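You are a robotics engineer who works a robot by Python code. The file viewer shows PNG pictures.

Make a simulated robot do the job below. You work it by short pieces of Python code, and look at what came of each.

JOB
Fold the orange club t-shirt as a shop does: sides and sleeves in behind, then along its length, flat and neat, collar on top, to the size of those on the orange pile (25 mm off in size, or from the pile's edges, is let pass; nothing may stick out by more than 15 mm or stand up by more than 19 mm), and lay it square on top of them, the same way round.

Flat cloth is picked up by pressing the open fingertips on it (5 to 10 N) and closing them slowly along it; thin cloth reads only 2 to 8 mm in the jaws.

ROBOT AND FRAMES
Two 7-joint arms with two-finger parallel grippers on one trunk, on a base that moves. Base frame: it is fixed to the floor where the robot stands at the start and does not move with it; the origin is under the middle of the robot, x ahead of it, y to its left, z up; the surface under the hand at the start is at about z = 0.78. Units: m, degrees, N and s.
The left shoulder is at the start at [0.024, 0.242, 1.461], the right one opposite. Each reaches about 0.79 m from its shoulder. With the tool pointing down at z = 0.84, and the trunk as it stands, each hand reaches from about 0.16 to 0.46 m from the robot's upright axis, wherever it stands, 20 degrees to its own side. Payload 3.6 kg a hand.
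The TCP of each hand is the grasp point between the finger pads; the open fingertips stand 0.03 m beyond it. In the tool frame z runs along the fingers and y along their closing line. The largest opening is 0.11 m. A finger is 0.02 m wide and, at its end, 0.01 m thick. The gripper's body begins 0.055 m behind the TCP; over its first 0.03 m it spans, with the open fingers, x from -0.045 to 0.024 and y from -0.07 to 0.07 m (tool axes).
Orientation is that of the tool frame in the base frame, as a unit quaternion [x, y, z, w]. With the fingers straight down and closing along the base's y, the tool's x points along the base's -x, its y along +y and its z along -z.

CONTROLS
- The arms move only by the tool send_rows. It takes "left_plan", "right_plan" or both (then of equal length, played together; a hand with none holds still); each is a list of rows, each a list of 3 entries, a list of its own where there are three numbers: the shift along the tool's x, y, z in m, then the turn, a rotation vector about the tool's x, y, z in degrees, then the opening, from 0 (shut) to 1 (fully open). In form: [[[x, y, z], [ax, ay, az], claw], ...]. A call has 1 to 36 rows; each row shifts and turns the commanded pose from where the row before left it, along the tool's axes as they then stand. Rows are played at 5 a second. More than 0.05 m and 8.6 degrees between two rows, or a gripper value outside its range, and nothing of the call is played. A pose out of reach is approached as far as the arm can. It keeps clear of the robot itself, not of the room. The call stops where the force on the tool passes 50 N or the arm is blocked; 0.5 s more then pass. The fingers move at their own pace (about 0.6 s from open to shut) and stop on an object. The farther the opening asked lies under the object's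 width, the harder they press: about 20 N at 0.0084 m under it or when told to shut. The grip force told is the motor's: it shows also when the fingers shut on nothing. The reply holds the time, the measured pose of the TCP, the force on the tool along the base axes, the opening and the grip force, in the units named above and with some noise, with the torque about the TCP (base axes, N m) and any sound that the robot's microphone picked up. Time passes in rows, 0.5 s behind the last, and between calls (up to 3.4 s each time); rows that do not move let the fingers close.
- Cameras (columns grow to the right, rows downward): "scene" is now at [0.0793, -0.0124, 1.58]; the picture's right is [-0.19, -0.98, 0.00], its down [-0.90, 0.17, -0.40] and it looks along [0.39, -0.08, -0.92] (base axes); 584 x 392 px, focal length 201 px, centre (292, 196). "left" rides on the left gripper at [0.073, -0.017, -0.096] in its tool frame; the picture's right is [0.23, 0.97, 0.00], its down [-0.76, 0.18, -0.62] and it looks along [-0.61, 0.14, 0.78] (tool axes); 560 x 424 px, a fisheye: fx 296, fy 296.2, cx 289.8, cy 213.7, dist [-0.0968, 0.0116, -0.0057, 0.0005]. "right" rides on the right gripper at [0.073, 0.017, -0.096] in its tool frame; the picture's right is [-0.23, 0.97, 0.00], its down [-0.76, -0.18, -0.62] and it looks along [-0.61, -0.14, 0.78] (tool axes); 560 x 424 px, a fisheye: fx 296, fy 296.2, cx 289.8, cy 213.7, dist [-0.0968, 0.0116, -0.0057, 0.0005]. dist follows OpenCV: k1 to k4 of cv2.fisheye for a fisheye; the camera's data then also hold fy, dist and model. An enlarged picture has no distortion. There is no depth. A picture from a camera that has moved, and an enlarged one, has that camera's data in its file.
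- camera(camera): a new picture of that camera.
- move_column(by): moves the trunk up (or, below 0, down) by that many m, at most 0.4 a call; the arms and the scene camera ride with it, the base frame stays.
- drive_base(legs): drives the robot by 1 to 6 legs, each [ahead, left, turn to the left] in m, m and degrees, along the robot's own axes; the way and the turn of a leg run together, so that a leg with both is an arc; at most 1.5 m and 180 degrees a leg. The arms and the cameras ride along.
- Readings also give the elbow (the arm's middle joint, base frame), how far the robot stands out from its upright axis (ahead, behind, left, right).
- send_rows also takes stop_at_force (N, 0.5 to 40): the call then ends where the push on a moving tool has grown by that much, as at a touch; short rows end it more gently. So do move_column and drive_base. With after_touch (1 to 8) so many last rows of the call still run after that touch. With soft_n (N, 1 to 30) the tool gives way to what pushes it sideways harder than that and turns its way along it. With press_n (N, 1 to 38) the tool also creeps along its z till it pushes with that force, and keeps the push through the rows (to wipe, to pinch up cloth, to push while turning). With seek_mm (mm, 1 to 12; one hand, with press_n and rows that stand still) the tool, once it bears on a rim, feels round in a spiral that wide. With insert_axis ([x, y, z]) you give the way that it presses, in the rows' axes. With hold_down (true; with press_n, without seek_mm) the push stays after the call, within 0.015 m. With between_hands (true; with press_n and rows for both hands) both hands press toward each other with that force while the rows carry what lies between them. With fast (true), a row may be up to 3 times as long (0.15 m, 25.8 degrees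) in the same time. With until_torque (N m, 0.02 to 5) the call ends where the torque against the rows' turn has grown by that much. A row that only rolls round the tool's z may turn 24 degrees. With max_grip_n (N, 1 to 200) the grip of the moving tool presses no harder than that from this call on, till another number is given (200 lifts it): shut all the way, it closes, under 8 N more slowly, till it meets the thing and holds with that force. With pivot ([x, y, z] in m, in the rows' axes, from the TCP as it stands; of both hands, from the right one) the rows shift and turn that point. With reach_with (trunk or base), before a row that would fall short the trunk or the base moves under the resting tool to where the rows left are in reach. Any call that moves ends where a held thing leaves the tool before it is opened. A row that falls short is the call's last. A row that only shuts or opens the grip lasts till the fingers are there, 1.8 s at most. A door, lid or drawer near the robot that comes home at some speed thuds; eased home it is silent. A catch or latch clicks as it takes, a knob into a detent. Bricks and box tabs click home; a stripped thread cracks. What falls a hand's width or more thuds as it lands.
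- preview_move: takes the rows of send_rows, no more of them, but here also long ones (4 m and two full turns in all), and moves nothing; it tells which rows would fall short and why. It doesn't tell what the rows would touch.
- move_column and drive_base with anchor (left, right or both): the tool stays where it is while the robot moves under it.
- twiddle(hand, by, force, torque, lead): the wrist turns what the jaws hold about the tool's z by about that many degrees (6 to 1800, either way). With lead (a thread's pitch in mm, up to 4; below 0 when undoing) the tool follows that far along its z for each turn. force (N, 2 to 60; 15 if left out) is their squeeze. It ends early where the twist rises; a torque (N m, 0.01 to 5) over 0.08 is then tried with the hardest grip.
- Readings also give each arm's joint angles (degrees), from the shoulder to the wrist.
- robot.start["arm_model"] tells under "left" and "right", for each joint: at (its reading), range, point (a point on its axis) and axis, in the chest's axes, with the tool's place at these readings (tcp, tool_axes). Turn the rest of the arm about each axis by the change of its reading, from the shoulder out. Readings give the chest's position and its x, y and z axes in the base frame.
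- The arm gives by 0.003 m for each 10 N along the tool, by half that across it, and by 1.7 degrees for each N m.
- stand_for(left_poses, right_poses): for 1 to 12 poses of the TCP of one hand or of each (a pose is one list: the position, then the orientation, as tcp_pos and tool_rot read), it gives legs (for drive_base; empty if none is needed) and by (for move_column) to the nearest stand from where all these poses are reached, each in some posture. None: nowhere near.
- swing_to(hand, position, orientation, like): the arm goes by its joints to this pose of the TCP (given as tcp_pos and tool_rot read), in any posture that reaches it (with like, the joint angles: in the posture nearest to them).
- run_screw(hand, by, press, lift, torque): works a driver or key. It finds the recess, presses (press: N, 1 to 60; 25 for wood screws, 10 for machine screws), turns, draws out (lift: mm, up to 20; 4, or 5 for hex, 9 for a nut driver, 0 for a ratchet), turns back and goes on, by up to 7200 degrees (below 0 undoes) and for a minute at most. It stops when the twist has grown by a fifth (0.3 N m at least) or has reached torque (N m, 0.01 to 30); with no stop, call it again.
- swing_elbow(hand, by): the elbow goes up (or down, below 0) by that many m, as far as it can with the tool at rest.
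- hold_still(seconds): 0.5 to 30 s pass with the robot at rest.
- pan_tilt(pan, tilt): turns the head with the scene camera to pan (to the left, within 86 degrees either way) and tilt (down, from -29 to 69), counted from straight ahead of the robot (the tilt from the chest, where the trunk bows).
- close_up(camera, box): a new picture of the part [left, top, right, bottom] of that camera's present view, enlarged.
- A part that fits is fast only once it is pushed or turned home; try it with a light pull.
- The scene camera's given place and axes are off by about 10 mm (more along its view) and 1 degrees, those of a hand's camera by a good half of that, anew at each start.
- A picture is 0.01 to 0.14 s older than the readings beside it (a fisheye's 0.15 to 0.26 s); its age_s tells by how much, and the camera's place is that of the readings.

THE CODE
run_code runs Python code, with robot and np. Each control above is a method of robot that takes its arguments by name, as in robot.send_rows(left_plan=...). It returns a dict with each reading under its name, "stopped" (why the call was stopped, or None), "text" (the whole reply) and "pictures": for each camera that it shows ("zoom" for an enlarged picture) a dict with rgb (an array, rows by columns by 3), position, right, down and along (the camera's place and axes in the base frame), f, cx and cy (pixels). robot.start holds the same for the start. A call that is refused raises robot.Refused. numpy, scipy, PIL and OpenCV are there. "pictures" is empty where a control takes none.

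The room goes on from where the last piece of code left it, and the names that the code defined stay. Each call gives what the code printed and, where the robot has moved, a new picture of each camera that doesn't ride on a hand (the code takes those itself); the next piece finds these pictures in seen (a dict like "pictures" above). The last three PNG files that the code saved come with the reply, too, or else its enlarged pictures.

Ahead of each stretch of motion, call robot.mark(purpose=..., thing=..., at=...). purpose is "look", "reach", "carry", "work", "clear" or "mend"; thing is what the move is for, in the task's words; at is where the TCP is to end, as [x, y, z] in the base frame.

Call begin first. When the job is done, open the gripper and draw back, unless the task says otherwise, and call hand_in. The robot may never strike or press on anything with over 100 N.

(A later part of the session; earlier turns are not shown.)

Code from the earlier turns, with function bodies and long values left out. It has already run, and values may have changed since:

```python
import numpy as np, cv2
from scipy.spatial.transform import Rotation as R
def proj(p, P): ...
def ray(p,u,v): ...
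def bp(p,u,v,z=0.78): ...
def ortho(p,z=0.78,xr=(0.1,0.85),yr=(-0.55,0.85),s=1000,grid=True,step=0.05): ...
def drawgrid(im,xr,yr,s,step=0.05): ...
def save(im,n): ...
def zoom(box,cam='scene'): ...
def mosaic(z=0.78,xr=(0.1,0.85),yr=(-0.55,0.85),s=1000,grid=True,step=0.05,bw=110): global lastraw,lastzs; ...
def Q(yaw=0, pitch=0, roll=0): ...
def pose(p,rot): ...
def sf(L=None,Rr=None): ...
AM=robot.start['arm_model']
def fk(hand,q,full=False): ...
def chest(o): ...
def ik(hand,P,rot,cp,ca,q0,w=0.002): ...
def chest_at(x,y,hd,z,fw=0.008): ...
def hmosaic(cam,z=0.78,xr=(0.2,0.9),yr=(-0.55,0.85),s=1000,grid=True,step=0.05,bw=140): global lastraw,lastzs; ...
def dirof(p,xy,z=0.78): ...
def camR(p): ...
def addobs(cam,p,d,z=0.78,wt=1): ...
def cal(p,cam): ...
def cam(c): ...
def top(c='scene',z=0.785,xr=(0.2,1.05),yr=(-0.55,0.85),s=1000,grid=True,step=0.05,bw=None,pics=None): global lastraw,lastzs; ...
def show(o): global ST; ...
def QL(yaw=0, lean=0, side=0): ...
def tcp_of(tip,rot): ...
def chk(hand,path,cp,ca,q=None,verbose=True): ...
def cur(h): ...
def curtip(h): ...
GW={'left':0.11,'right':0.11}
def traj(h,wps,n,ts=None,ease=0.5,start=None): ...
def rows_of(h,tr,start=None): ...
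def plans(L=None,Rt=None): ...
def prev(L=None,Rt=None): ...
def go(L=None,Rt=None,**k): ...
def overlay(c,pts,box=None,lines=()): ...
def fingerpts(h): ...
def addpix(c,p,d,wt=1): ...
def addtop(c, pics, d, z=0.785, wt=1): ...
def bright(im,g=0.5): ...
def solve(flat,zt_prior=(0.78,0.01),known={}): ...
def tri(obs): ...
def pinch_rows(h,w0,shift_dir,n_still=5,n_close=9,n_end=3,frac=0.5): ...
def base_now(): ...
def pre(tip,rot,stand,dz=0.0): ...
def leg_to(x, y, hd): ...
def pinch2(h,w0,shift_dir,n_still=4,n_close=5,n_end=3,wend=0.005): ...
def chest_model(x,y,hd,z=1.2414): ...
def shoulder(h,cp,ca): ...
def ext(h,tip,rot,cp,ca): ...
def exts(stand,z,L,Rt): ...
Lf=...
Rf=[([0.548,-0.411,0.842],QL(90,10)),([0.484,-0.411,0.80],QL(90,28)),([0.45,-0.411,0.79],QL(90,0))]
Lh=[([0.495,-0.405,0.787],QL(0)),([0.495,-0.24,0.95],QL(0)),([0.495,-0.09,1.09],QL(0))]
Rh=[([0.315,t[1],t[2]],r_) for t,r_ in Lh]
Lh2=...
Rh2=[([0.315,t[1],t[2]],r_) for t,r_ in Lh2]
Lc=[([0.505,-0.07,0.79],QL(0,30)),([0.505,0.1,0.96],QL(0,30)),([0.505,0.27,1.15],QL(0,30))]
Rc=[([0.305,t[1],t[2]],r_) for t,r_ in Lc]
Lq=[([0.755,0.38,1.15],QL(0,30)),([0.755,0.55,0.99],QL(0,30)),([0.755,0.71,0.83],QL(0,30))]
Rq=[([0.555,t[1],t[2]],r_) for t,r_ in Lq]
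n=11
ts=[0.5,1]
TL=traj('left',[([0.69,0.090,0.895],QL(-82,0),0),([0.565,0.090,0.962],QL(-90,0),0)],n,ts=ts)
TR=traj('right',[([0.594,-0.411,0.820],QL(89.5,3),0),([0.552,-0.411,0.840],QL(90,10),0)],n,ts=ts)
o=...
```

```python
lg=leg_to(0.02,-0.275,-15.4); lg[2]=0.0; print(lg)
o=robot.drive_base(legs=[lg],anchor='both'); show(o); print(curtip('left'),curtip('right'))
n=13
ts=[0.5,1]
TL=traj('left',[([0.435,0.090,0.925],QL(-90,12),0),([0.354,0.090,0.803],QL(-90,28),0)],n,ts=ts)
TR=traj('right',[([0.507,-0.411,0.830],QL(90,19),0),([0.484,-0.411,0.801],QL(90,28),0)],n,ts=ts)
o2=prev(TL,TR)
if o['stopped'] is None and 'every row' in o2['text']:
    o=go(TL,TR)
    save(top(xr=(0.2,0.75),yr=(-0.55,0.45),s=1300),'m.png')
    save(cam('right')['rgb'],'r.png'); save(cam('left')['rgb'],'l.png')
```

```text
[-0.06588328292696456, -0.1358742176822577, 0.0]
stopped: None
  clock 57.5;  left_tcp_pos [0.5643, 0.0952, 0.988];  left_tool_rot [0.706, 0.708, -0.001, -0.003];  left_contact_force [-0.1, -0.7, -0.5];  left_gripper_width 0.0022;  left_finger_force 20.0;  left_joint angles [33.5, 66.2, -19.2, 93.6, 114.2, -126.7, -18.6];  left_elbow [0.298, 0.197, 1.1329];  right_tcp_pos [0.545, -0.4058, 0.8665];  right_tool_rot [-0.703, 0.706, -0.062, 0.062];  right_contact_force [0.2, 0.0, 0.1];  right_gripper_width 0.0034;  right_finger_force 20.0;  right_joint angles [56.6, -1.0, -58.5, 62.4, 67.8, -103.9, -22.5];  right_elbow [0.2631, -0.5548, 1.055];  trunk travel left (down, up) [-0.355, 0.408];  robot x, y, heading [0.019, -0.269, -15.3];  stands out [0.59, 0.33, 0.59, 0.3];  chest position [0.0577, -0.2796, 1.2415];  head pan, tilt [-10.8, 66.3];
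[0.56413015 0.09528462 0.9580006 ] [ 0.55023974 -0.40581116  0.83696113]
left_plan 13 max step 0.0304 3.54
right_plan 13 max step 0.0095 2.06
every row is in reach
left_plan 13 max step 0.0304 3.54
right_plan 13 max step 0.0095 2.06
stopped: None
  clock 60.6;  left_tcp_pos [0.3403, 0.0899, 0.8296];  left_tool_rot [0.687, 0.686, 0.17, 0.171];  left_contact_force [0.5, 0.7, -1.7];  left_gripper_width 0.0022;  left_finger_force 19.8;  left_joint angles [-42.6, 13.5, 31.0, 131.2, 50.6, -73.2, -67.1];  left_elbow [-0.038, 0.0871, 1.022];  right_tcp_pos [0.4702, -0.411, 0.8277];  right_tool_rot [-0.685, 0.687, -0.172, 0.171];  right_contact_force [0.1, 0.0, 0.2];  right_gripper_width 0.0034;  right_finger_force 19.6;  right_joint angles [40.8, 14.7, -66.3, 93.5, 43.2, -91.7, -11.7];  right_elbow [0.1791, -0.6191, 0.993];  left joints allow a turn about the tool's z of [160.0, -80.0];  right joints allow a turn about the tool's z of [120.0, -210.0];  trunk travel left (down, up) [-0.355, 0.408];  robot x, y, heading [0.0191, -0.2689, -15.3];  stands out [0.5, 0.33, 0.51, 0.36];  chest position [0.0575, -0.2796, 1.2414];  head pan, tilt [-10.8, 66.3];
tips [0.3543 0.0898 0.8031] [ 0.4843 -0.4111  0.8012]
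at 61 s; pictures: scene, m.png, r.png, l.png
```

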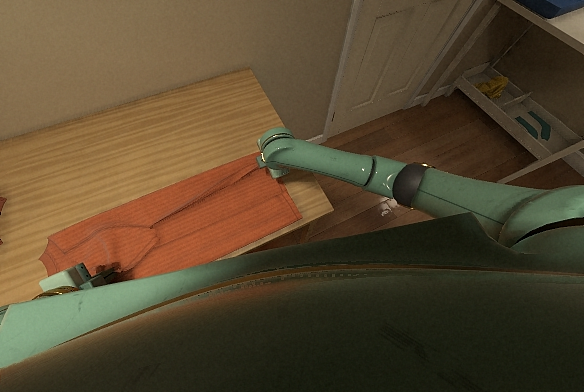

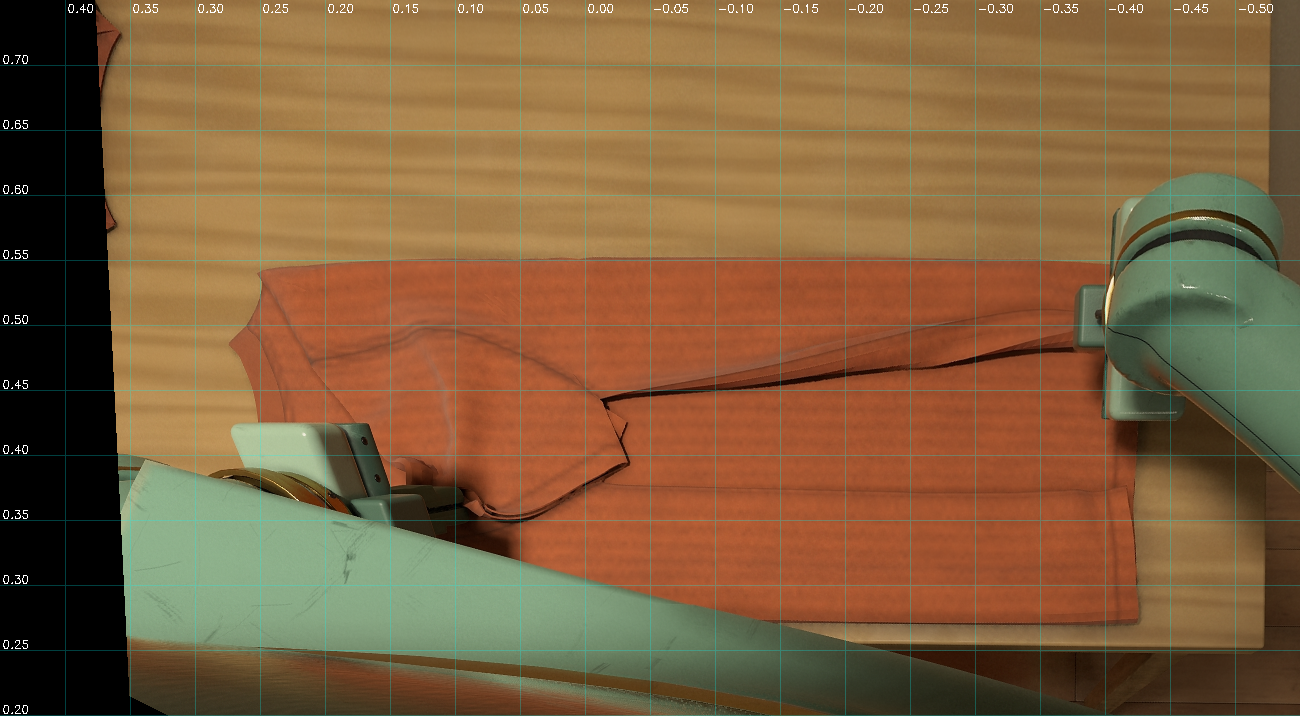

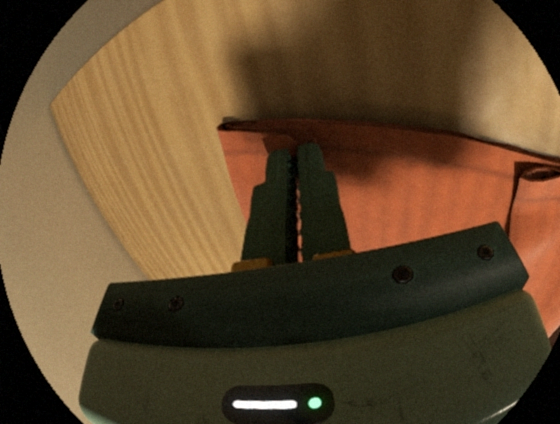

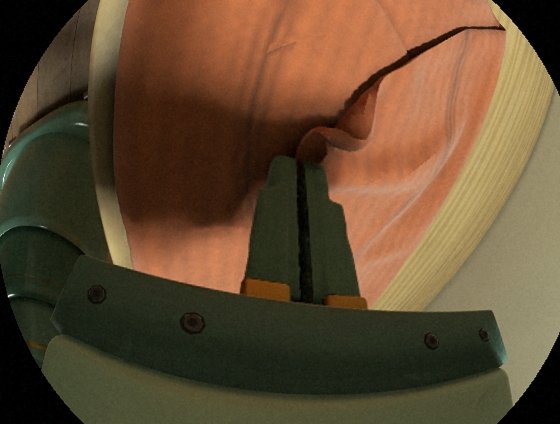

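```python
save(bright(zoom([240,0,520,280],'left')['rgb'],0.8),'l.png'); save(zoom([50,205,170,286])['rgb'],'s.png')
save(top('left',xr=(0.25,0.58),yr=(-0.05,0.3),s=2500,step=0.02,z=0.79),'t.png')
```

```text
at 61 s; pictures: l.png, s.png, t.png
```

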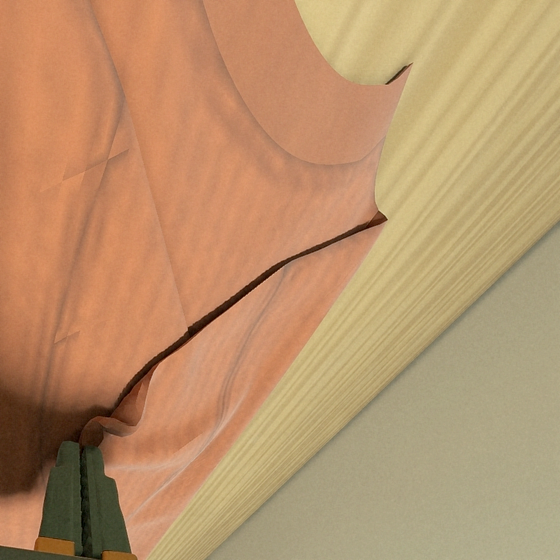

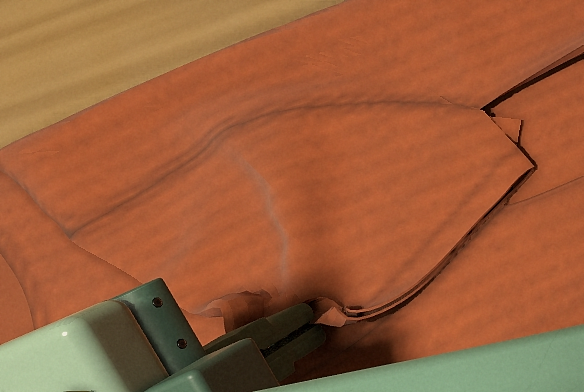

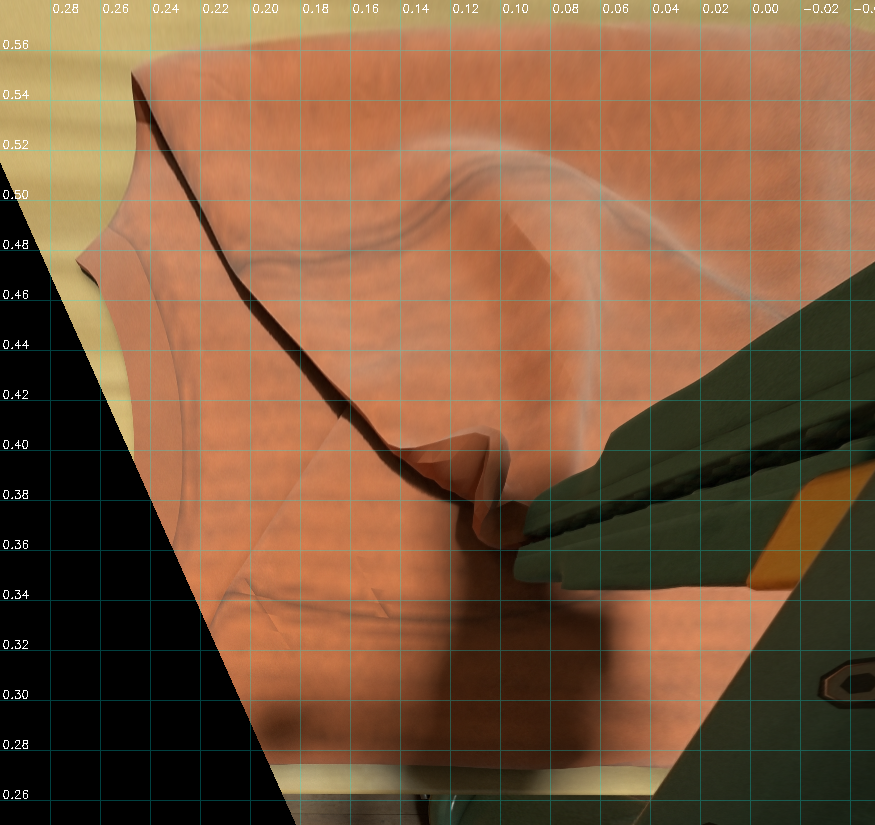

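```python
n=5
TL=traj('left',[([0.332,0.089,0.803],QL(-103,24),0)],n)
TR=traj('right',[([0.479,-0.411,0.800],QL(90,28),0)],n)
o2=prev(TL,TR)
if 'every row' in o2['text']:
    o=go(TL,TR)
    save(top(xr=(0.2,0.75),yr=(-0.55,0.45),s=1300),'m.png')
    save(top('left',xr=(0.25,0.58),yr=(-0.05,0.3),s=2500,step=0.02,z=0.79),'t.png')
```

```text
left_plan 5 max step 0.006 3.97
right_plan 5 max step 0.0016 0.06
every row is in reach
left_plan 5 max step 0.006 3.97
right_plan 5 max step 0.0016 0.06
stopped: None
  clock 62.3;  left_tcp_pos [0.3197, 0.0895, 0.8297];  left_tool_rot [0.765, 0.609, 0.162, 0.132];  left_contact_force [0.3, 1.1, -1.3];  left_gripper_width 0.0021;  left_finger_force 20.2;  left_joint angles [-47.8, 17.9, 29.4, 133.0, 50.9, -73.4, -74.0];  left_elbow [-0.044, 0.1121, 1.0461];  right_tcp_pos [0.464, -0.4109, 0.826];  right_tool_rot [0.688, -0.684, 0.171, -0.172];  right_contact_force [0.1, -0.4, 0.1];  right_gripper_width 0.0034;  right_finger_force 19.8;  right_joint angles [40.2, 15.4, -66.6, 94.7, 43.0, -91.8, -11.6];  right_elbow [0.1751, -0.6211, 0.992];  left joints allow a turn about the tool's z of [130.0, -90.0];  right joints allow a turn about the tool's z of [120.0, -210.0];  trunk travel left (down, up) [-0.355, 0.408];  robot x, y, heading [0.0191, -0.2689, -15.3];  stands out [0.49, 0.33, 0.51, 0.37];  chest position [0.0575, -0.2794, 1.2414];  head pan, tilt [-10.8, 66.3];
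tips [0.332  0.0894 0.8023] [ 0.4781 -0.4108  0.7995]
at 62 s; pictures: scene, m.png, t.png
```

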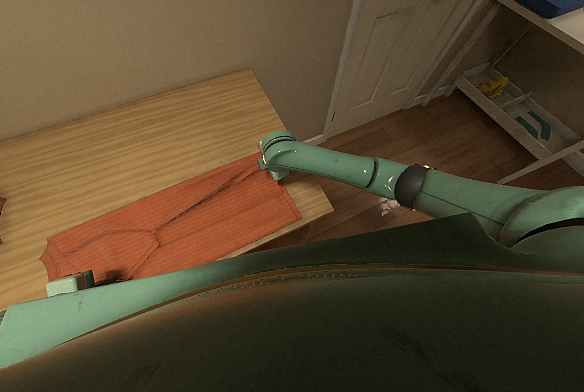

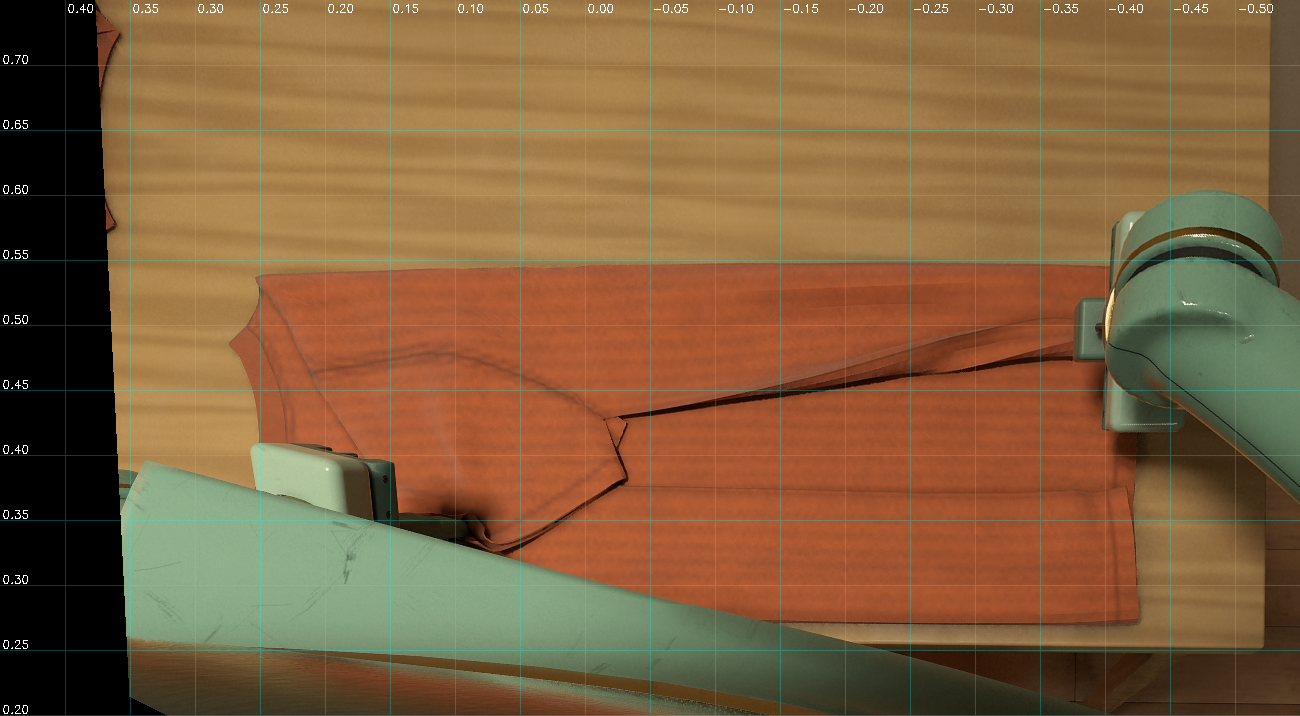

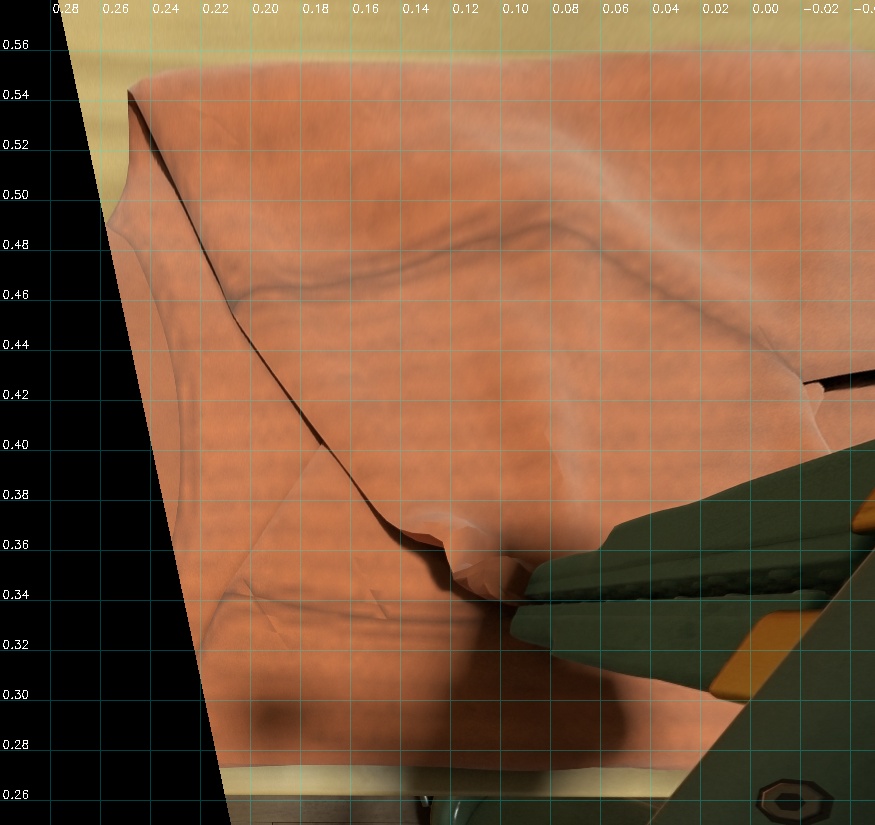

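```python
n=13
ts=[0.24,0.58,1]
TL=traj('left',[([0.327,0.090,0.805],QL(-103,22),0.024),([0.290,0.098,0.807],QL(-103,8),0.032),([0.325,0.09,0.875],QL(-90,-6),0.032)],n,ts=ts,ease=0.2)
TR=traj('right',[([0.472,-0.411,0.802],QL(90,26),0.022),([0.430,-0.411,0.801],QL(90,12),0.030),([0.395,-0.411,0.86],QL(80,0),0.032)],n,ts=ts,ease=0.2)
o2=prev(TL,TR)
if 'every row' in o2['text']:
    robot.mark(purpose='clear',thing='far side of the orange t-shirt',at=[0.328,0.09,0.905])
    o=go(TL,TR)
    save(top(xr=(0.2,0.75),yr=(-0.55,0.45),s=1300),'m.png')
    save(cam('right')['rgb'],'r.png'); save(cam('left')['rgb'],'l.png')
```

```text
left_plan 13 max step 0.0192 3.89
right_plan 13 max step 0.0138 3.79
every row is in reach
left_plan 13 max step 0.0192 3.89
right_plan 13 max step 0.0138 3.79
stopped: None
  clock 65.3;  left_tcp_pos [0.3282, 0.0895, 0.906];  left_tool_rot [0.705, 0.707, -0.034, -0.039];  left_contact_force [-0.3, -0.5, 0.3];  left_gripper_width 0.0321;  left_finger_force 0.0;  left_joint angles [-44.3, 53.6, 32.8, 134.0, 100.3, -116.8, -16.2];  left_elbow [0.0961, 0.2309, 1.1111];  right_tcp_pos [0.3953, -0.4109, 0.8899];  right_tool_rot [-0.643, 0.766, -0.001, 0.001];  right_contact_force [0.4, -0.1, 0.0];  right_gripper_width 0.0307;  right_finger_force 0.1;  right_joint angles [46.3, 13.3, -60.6, 101.1, 95.0, -137.4, 23.7];  right_elbow [0.2041, -0.6191, 1.013];  left joints allow a turn about the tool's z of [160.0, -190.0];  right joints allow a turn about the tool's z of [150.0, -200.0];  trunk travel left (down, up) [-0.355, 0.408];  robot x, y, heading [0.0191, -0.2689, -15.3];  stands out [0.45, 0.33, 0.58, 0.35];  chest position [0.0577, -0.2793, 1.2413];  head pan, tilt [-10.8, 66.3];
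tips [0.3251 0.0897 0.8762] [ 0.3954 -0.4109  0.8599]
at 65 s; pictures: scene, m.png, r.png, l.png
```

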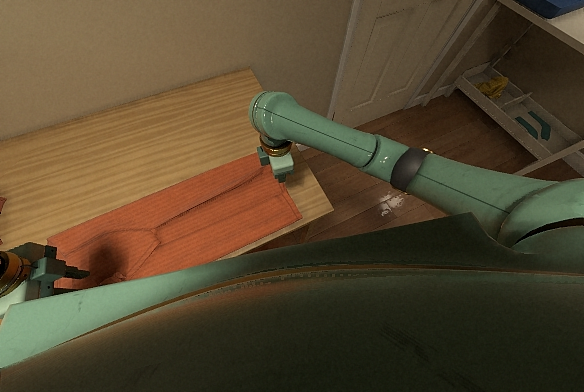

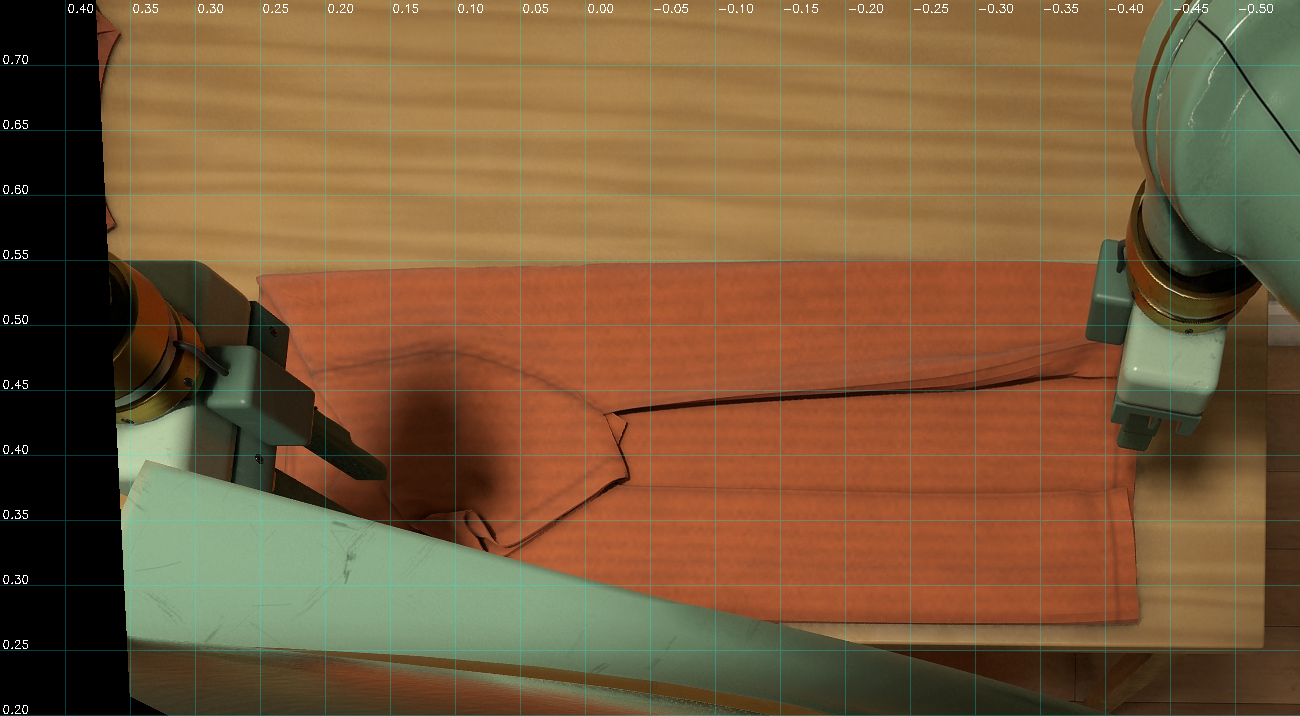

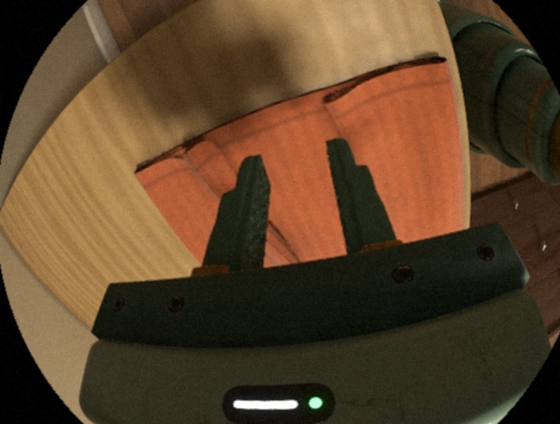

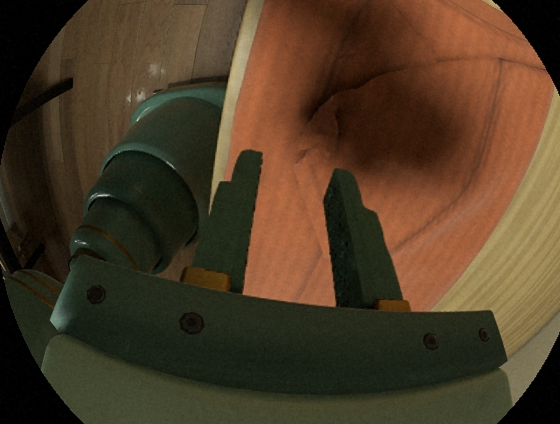

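```python
zl=zoom([260,60,380,180],'left'); zs_=zoom([95,255,145,289]); zr=zoom([120,90,300,270],'right'); zr2=zoom([300,20,460,180],'right')
save(np.hstack([bright(zl['rgb'],0.6),cv2.resize(bright(zs_['rgb'],0.7),(834,560))]),'l.png'); save(np.hstack([zr['rgb'],zr2['rgb']]),'r.png')
save(np.hstack([top('left',xr=(0.26,0.42),yr=(0.03,0.19),s=4000,step=0.02,z=0.79),top('scene',xr=(0.26,0.42),yr=(0.03,0.19),s=4000,step=0.02,z=0.79)]),'t.png')
```

```text
at 65 s; pictures: l.png, r.png, t.png
```

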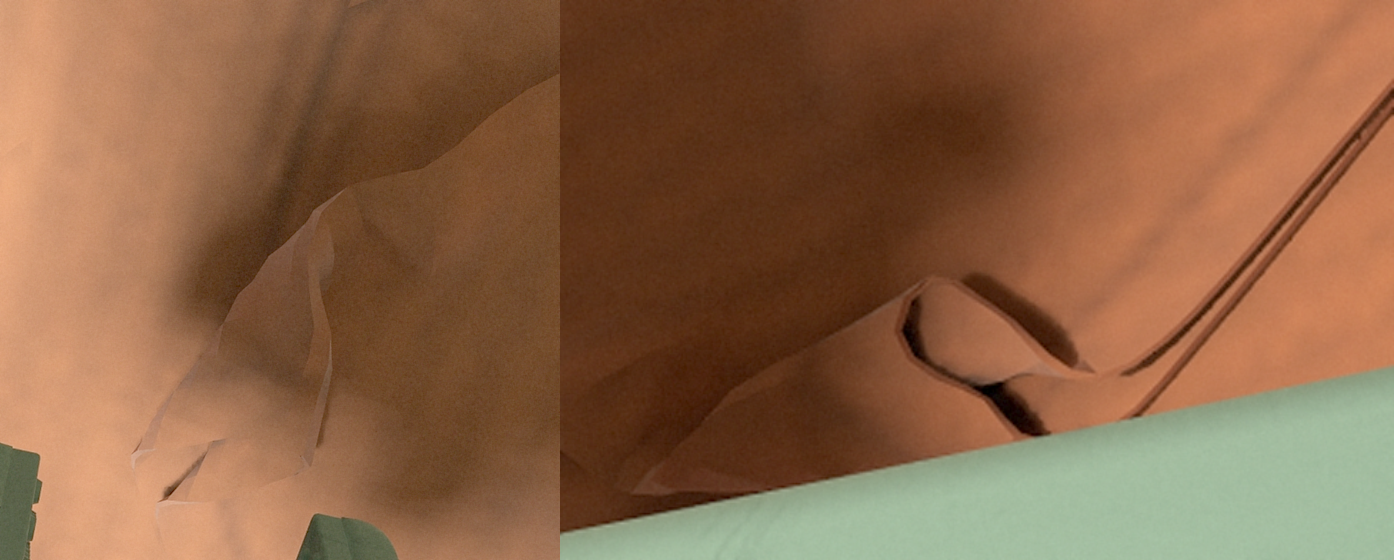

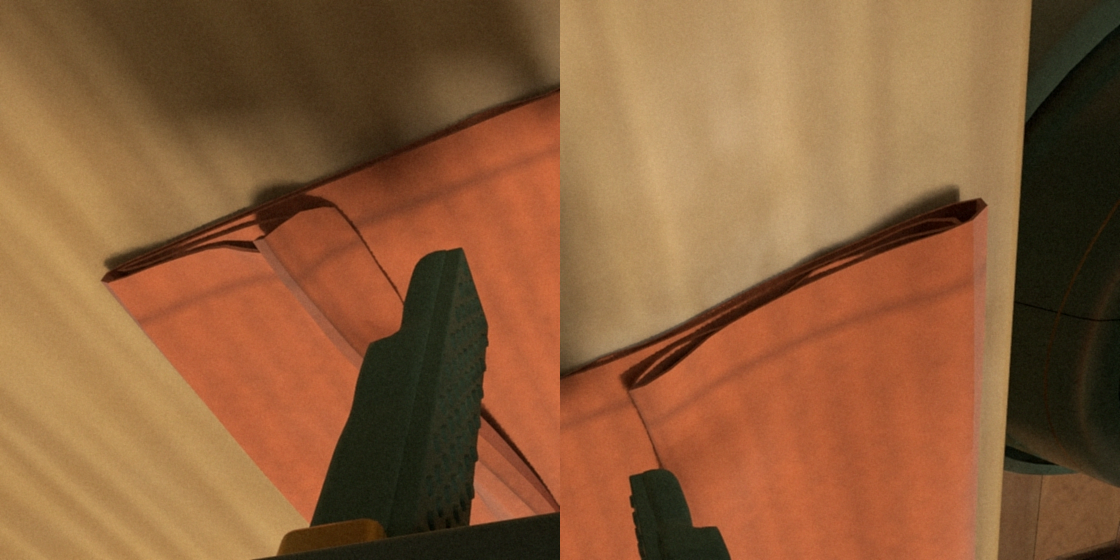

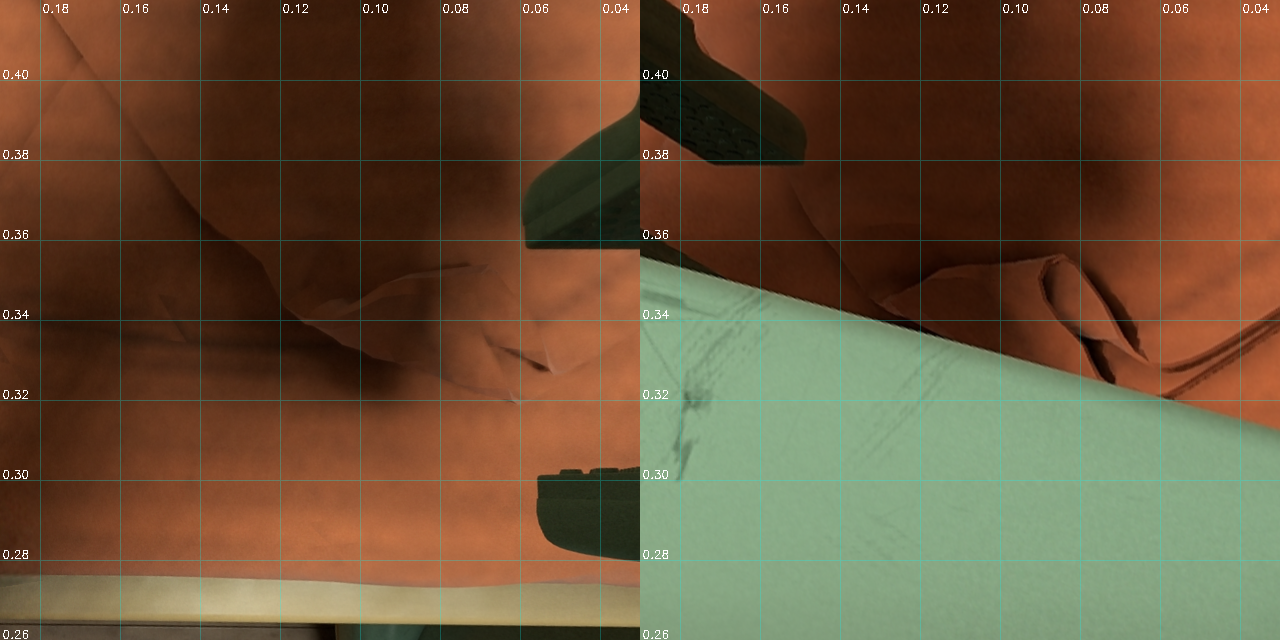

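```python
rq=QL(-106,0)
TL=traj('left',[([0.364,0.075,0.825],rq,0.0),([0.361,0.076,0.802],rq,0.0),([0.345,0.082,0.8005],rq,0.0),([0.319,0.091,0.7995],rq,0.0)],12,ts=[0.33,0.55,0.72,1],ease=0.2)
TL=[(p,r_,0.0) for p,r_,w in TL]
o2=prev(TL,None)
if 'every row' in o2['text']:
    robot.mark(purpose='mend',thing='hooked tip of the far sleeve, pressed flat',at=[0.319,0.091,0.82])
    o=go(TL,None)
    save(bright(zoom([190,50,410,270],'left')['rgb'],0.6),'l.png')
    o=robot.send_rows(left_plan=[[[0,0,0],[0,0,0],0.0]]*4,press_n=4); show(o); print(curtip('left'))
    save(bright(zoom([190,50,410,270],'left')['rgb'],0.6),'l2.png')
    save(top(xr=(0.2,0.75),yr=(-0.55,0.45),s=1300),'m.png')
```

```text
left_plan 12 max step 0.0176 4.57
every row is in reach
left_plan 12 max step 0.0176 4.57
stopped: None
  clock 67.9;  left_tcp_pos [0.3184, 0.091, 0.829];  left_tool_rot [0.799, 0.601, 0.001, 0.0];  left_contact_force [-0.1, -0.2, -0.2];  left_gripper_width 0.0;  left_finger_force 15.2;  left_joint angles [-41.0, 40.1, 22.8, 127.8, 75.8, -103.3, -49.4];  left_elbow [0.05, 0.19, 1.062];  right_tcp_pos [0.395, -0.4109, 0.8899];  right_tool_rot [-0.644, 0.765, -0.001, 0.001];  right_contact_force [0.1, -0.1, 0.1];  right_gripper_width 0.0307;  right_finger_force 0.0;  right_joint angles [46.2, 13.3, -60.6, 100.9, 94.9, -137.3, 23.5];  right_elbow [0.2041, -0.6191, 1.013];  left joints allow a turn about the tool's z of [130.0, -240.0];  trunk travel left (down, up) [-0.355, 0.408];  robot x, y, heading [0.0191, -0.2689, -15.3];  stands out [0.45, 0.33, 0.53, 0.35];  chest position [0.0572, -0.2794, 1.2417];  head pan, tilt [-10.8, 66.3];
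tips [0.3184 0.091  0.799 ] [ 0.3951 -0.4109  0.8599]
stopped: None
  clock 69.0;  left_tcp_pos [0.3188, 0.0912, 0.8242];  left_tool_rot [0.799, 0.601, 0.001, 0.0];  left_contact_force [-0.5, -0.3, -0.4];  left_mean force [-0.2, -0.21, -0.22];  left_gripper_width 0.0;  left_finger_force 15.0;  left_joint angles [-40.6, 39.9, 22.2, 126.9, 75.1, -102.6, -50.1];  left_elbow [0.0499, 0.1888, 1.061];  right_tcp_pos [0.3953, -0.4108, 0.8898];  right_tool_rot [-0.644, 0.765, -0.001, 0.001];  right_contact_force [0.2, -0.2, -0.1];  right_mean force [0.07, -0.12, 0.16];  right_gripper_width 0.0307;  right_finger_force 0.0;  right_joint angles [46.2, 13.3, -60.6, 100.9, 94.9, -137.3, 23.5];  right_elbow [0.2041, -0.6191, 1.013];  left joints allow a turn about the tool's z of [130.0, -240.0];  trunk travel left (down, up) [-0.355, 0.408];  robot x, y, heading [0.0191, -0.2689, -15.3];  stands out [0.45, 0.33, 0.53, 0.35];  chest position [0.0575, -0.2794, 1.2417];  head pan, tilt [-10.8, 66.3];
[0.31884796 0.09123607 0.79420006]
at 69 s; pictures: scene, l.png, l2.png, m.png
```

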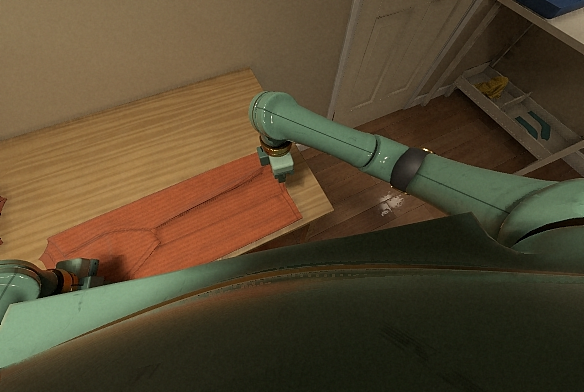

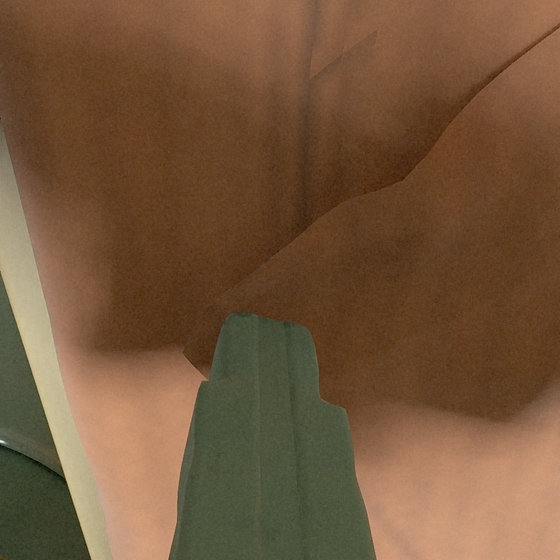

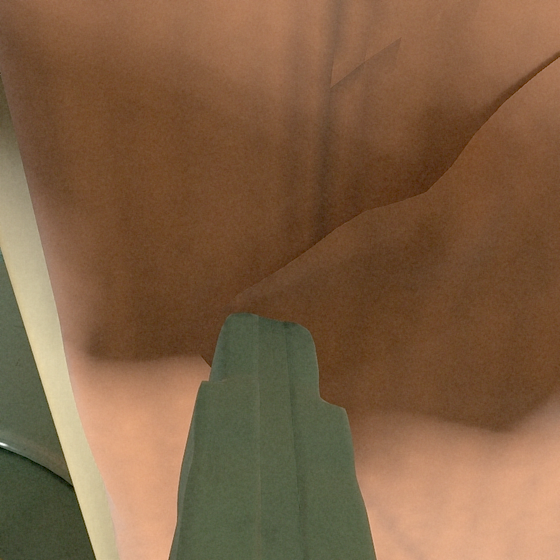

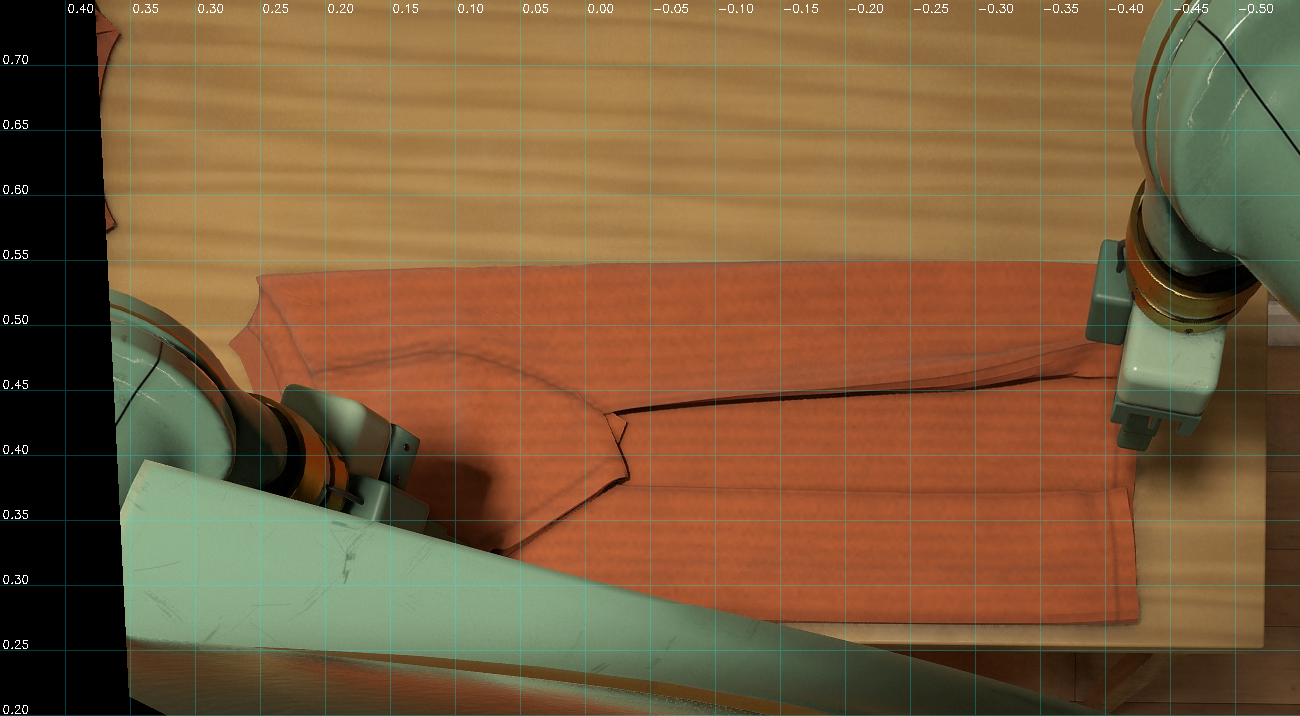

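```python
save(top('right',xr=(0.24,0.58),yr=(-0.46,-0.3),s=3000,step=0.01,z=0.788),'r.png')
n=22
TL=traj('left',[([0.325,0.085,0.835],QL(-108),0.02),([0.42,-0.08,0.865],QL(-135),0.04),([0.492,-0.30,0.845],QL(-168),0.04),([0.497,-0.395,0.815],QL(-180),0.04)],n,ts=[0.14,0.45,0.78,1],ease=0.3)
TR=traj('right',[([0.34,-0.405,0.85],QL(35),0.04),([0.316,-0.392,0.815],QL(0),0.04)],n,ts=[0.5,1],ease=0.3)
o2=prev(TL,TR)
```

```text
left_plan 22 max step 0.0447 5.89
right_plan 22 max step 0.0058 5.32
every row is in reach
at 69 s; pictures: scene, r.png
```

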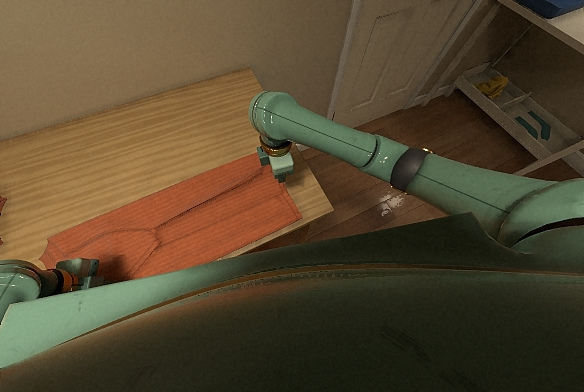

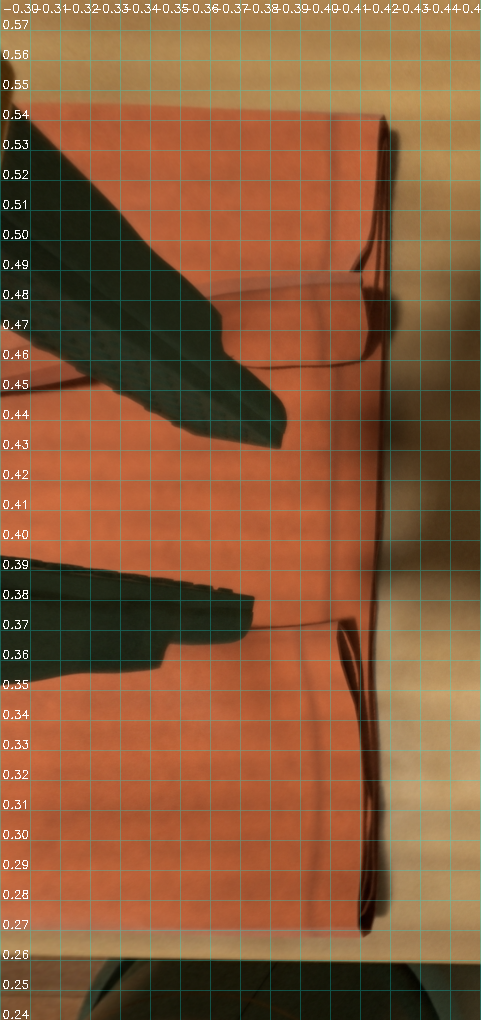

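```python
n=22
TL=traj('left',[([0.325,0.085,0.835],QL(-108),0.02),([0.42,-0.08,0.865],QL(-135),0.04),([0.495,-0.30,0.845],QL(-168),0.04),([0.503,-0.395,0.812],QL(-180),0.04)],n,ts=[0.14,0.45,0.78,1],ease=0.3)
TR=traj('right',[([0.34,-0.405,0.85],QL(35),0.04),([0.313,-0.392,0.812],QL(0),0.04)],n,ts=[0.5,1],ease=0.3)
robot.mark(purpose='reach',thing='hem of the orange t-shirt',at=[0.503,-0.377,0.817])
o=go(TL,TR)
save(top(xr=(0.2,0.75),yr=(-0.55,0.45),s=1300),'m.png')
save(np.hstack([bright(top('left',xr=(0.43,0.57),yr=(-0.46,-0.33),s=4000,step=0.01,z=0.788),0.7),bright(top('right',xr=(0.24,0.38),yr=(-0.46,-0.33),s=4000,step=0.01,z=0.788),0.7)]),'t.png')
```

```text
left_plan 22 max step 0.0448 5.89
right_plan 22 max step 0.0058 5.32
stopped: None
  clock 74.0;  left_tcp_pos [0.5027, -0.3955, 0.843];  left_tool_rot [1.0, 0.0, -0.002, 0.002];  left_contact_force [-0.2, -0.2, -0.4];  left_gripper_width 0.039;  left_finger_force 0.1;  left_joint angles [49.6, -3.1, -50.3, 63.6, 70.6, -117.8, -79.3];  left_elbow [0.35, -0.1491, 1.029];  right_tcp_pos [0.3136, -0.3918, 0.8431];  right_tool_rot [0.002, 1.0, -0.001, -0.004];  right_contact_force [0.0, 0.1, 0.4];  right_gripper_width 0.0398;  right_finger_force 0.0;  right_joint angles [38.7, 18.3, -70.2, 111.2, 85.6, -130.3, 108.7];  right_elbow [0.1621, -0.6331, 0.9902];  left joints allow a turn about the tool's z of [90.0, -150.0];  right joints allow a turn about the tool's z of [80.0, -280.0];  trunk travel left (down, up) [-0.355, 0.408];  robot x, y, heading [0.0191, -0.2689, -15.3];  stands out [0.59, 0.33, 0.3, 0.38];  chest position [0.0574, -0.2797, 1.2422];  head pan, tilt [-10.8, 66.3];
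tips [ 0.5026 -0.3956  0.813 ] [ 0.3134 -0.3919  0.8131]
at 74 s; pictures: scene, m.png, t.png
```

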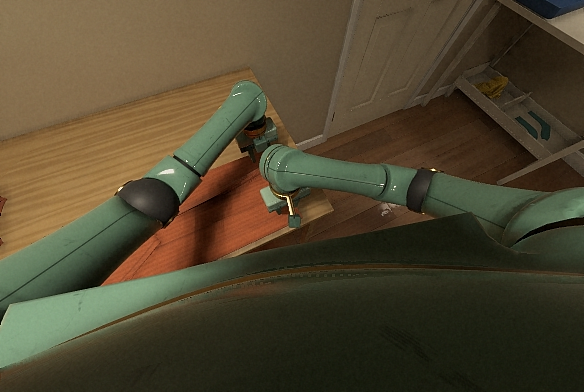

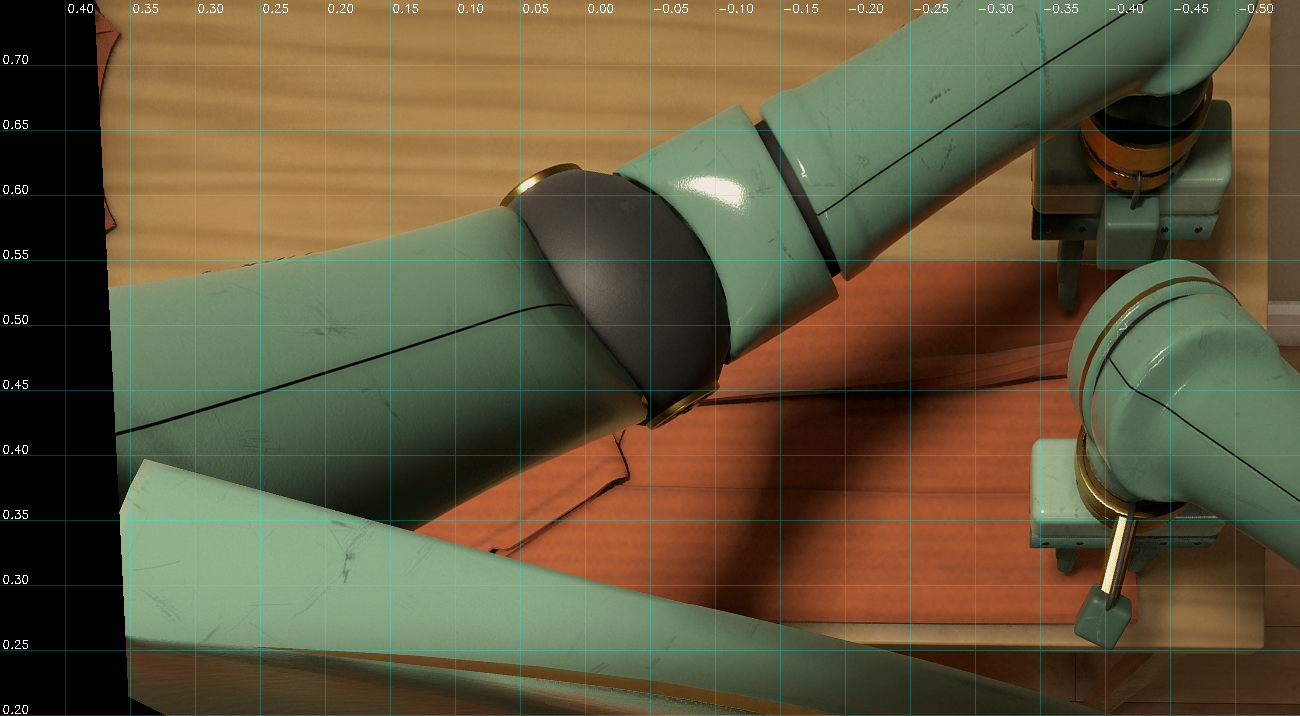

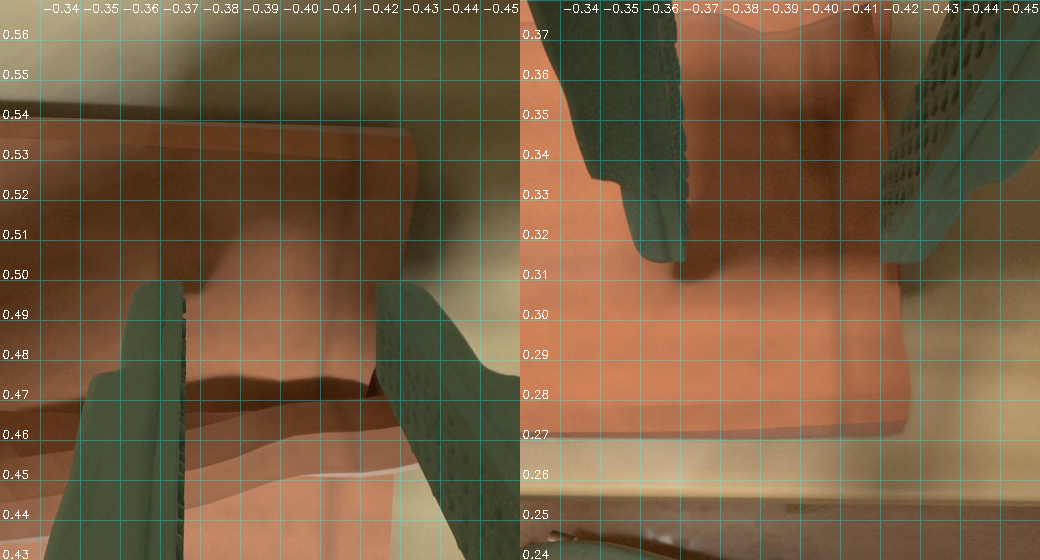

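```python
TL=traj('left',[([0.503,-0.398,0.793],QL(-180),0.04)],3)
TR=traj('right',[([0.313,-0.395,0.793],QL(0),0.04)],3)
o=go(TL,TR)
o=robot.send_rows(left_plan=pinch2('left',0.04,[0,1,0],n_still=5,n_close=6,wend=0.007),right_plan=pinch2('right',0.04,[0,1,0],n_still=5,n_close=6,wend=0.007),press_n=8); GW['left']=GW['right']=0; show(o); print(curtip('left'),curtip('right'))
save(bright(zoom([170,50,430,310],'left')['rgb'],0.6),'l.png'); save(bright(zoom([160,50,420,310],'right')['rgb'],0.6),'r.png')
```

```text
left_plan 3 max step 0.0095 0.15
right_plan 3 max step 0.0096 0.25
stopped: None
  clock 75.0;  left_tcp_pos [0.5032, -0.3979, 0.823];  left_tool_rot [1.0, 0.0, 0.001, 0.0];  left_contact_force [0.1, -0.2, 0.0];  left_gripper_width 0.0389;  left_finger_force 0.0;  left_joint angles [49.5, -4.0, -51.7, 59.2, 67.2, -112.1, -83.0];  left_elbow [0.3468, -0.154, 1.0289];  right_tcp_pos [0.313, -0.3946, 0.8236];  right_tool_rot [0.002, 1.0, 0.001, 0.001];  right_contact_force [0.0, 0.2, 0.4];  right_gripper_width 0.0398;  right_finger_force 0.0;  right_joint angles [36.2, 18.8, -69.9, 109.3, 79.5, -125.5, 103.3];  right_elbow [0.15, -0.633, 0.983];  left joints allow a turn about the tool's z of [90.0, -160.0];  right joints allow a turn about the tool's z of [90.0, -280.0];  trunk travel left (down, up) [-0.355, 0.408];  robot x, y, heading [0.0191, -0.2689, -15.3];  stands out [0.59, 0.33, 0.3, 0.38];  chest position [0.0572, -0.2797, 1.2422];  head pan, tilt [-10.8, 66.3];
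tips [ 0.5033 -0.3979  0.793 ] [ 0.3131 -0.3945  0.7936]
stopped: None
  clock 82.7;  left_tcp_pos [0.5023, -0.3836, 0.8205];  left_tool_rot [1.0, 0.0, 0.004, 0.003];  left_contact_force [0.2, -2.3, 8.6];  left_mean force [0.01, -2.23, 7.91];  left_gripper_width 0.0089;  left_finger_force 6.9;  left_joint angles [47.8, -1.2, -51.5, 63.4, 67.7, -112.9, -82.6];  left_elbow [0.3462, -0.1379, 1.021];  right_tcp_pos [0.3127, -0.3791, 0.8167];  right_tool_rot [0.002, 1.0, -0.003, 0.004];  right_contact_force [0.1, -2.5, 7.9];  right_mean force [-0.11, -2.56, 8.1];  right_gripper_width 0.0076;  right_finger_force 3.7;  right_joint angles [35.8, 16.1, -71.2, 106.9, 77.4, -125.0, 103.8];  right_elbow [0.1531, -0.6181, 0.9788];  left joints allow a turn about the tool's z of [90.0, -160.0];  right joints allow a turn about the tool's z of [90.0, -280.0];  trunk travel left (down, up) [-0.355, 0.408];  robot x, y, heading [0.0191, -0.2689, -15.3];  stands out [0.58, 0.33, 0.31, 0.36];  chest position [0.0565, -0.2799, 1.2423];  head pan, tilt [-10.8, 66.3];
[ 0.50253999 -0.38378     0.7905015 ] [ 0.31293963 -0.37928047  0.7867015 ]
at 83 s; pictures: scene, l.png, r.png
```

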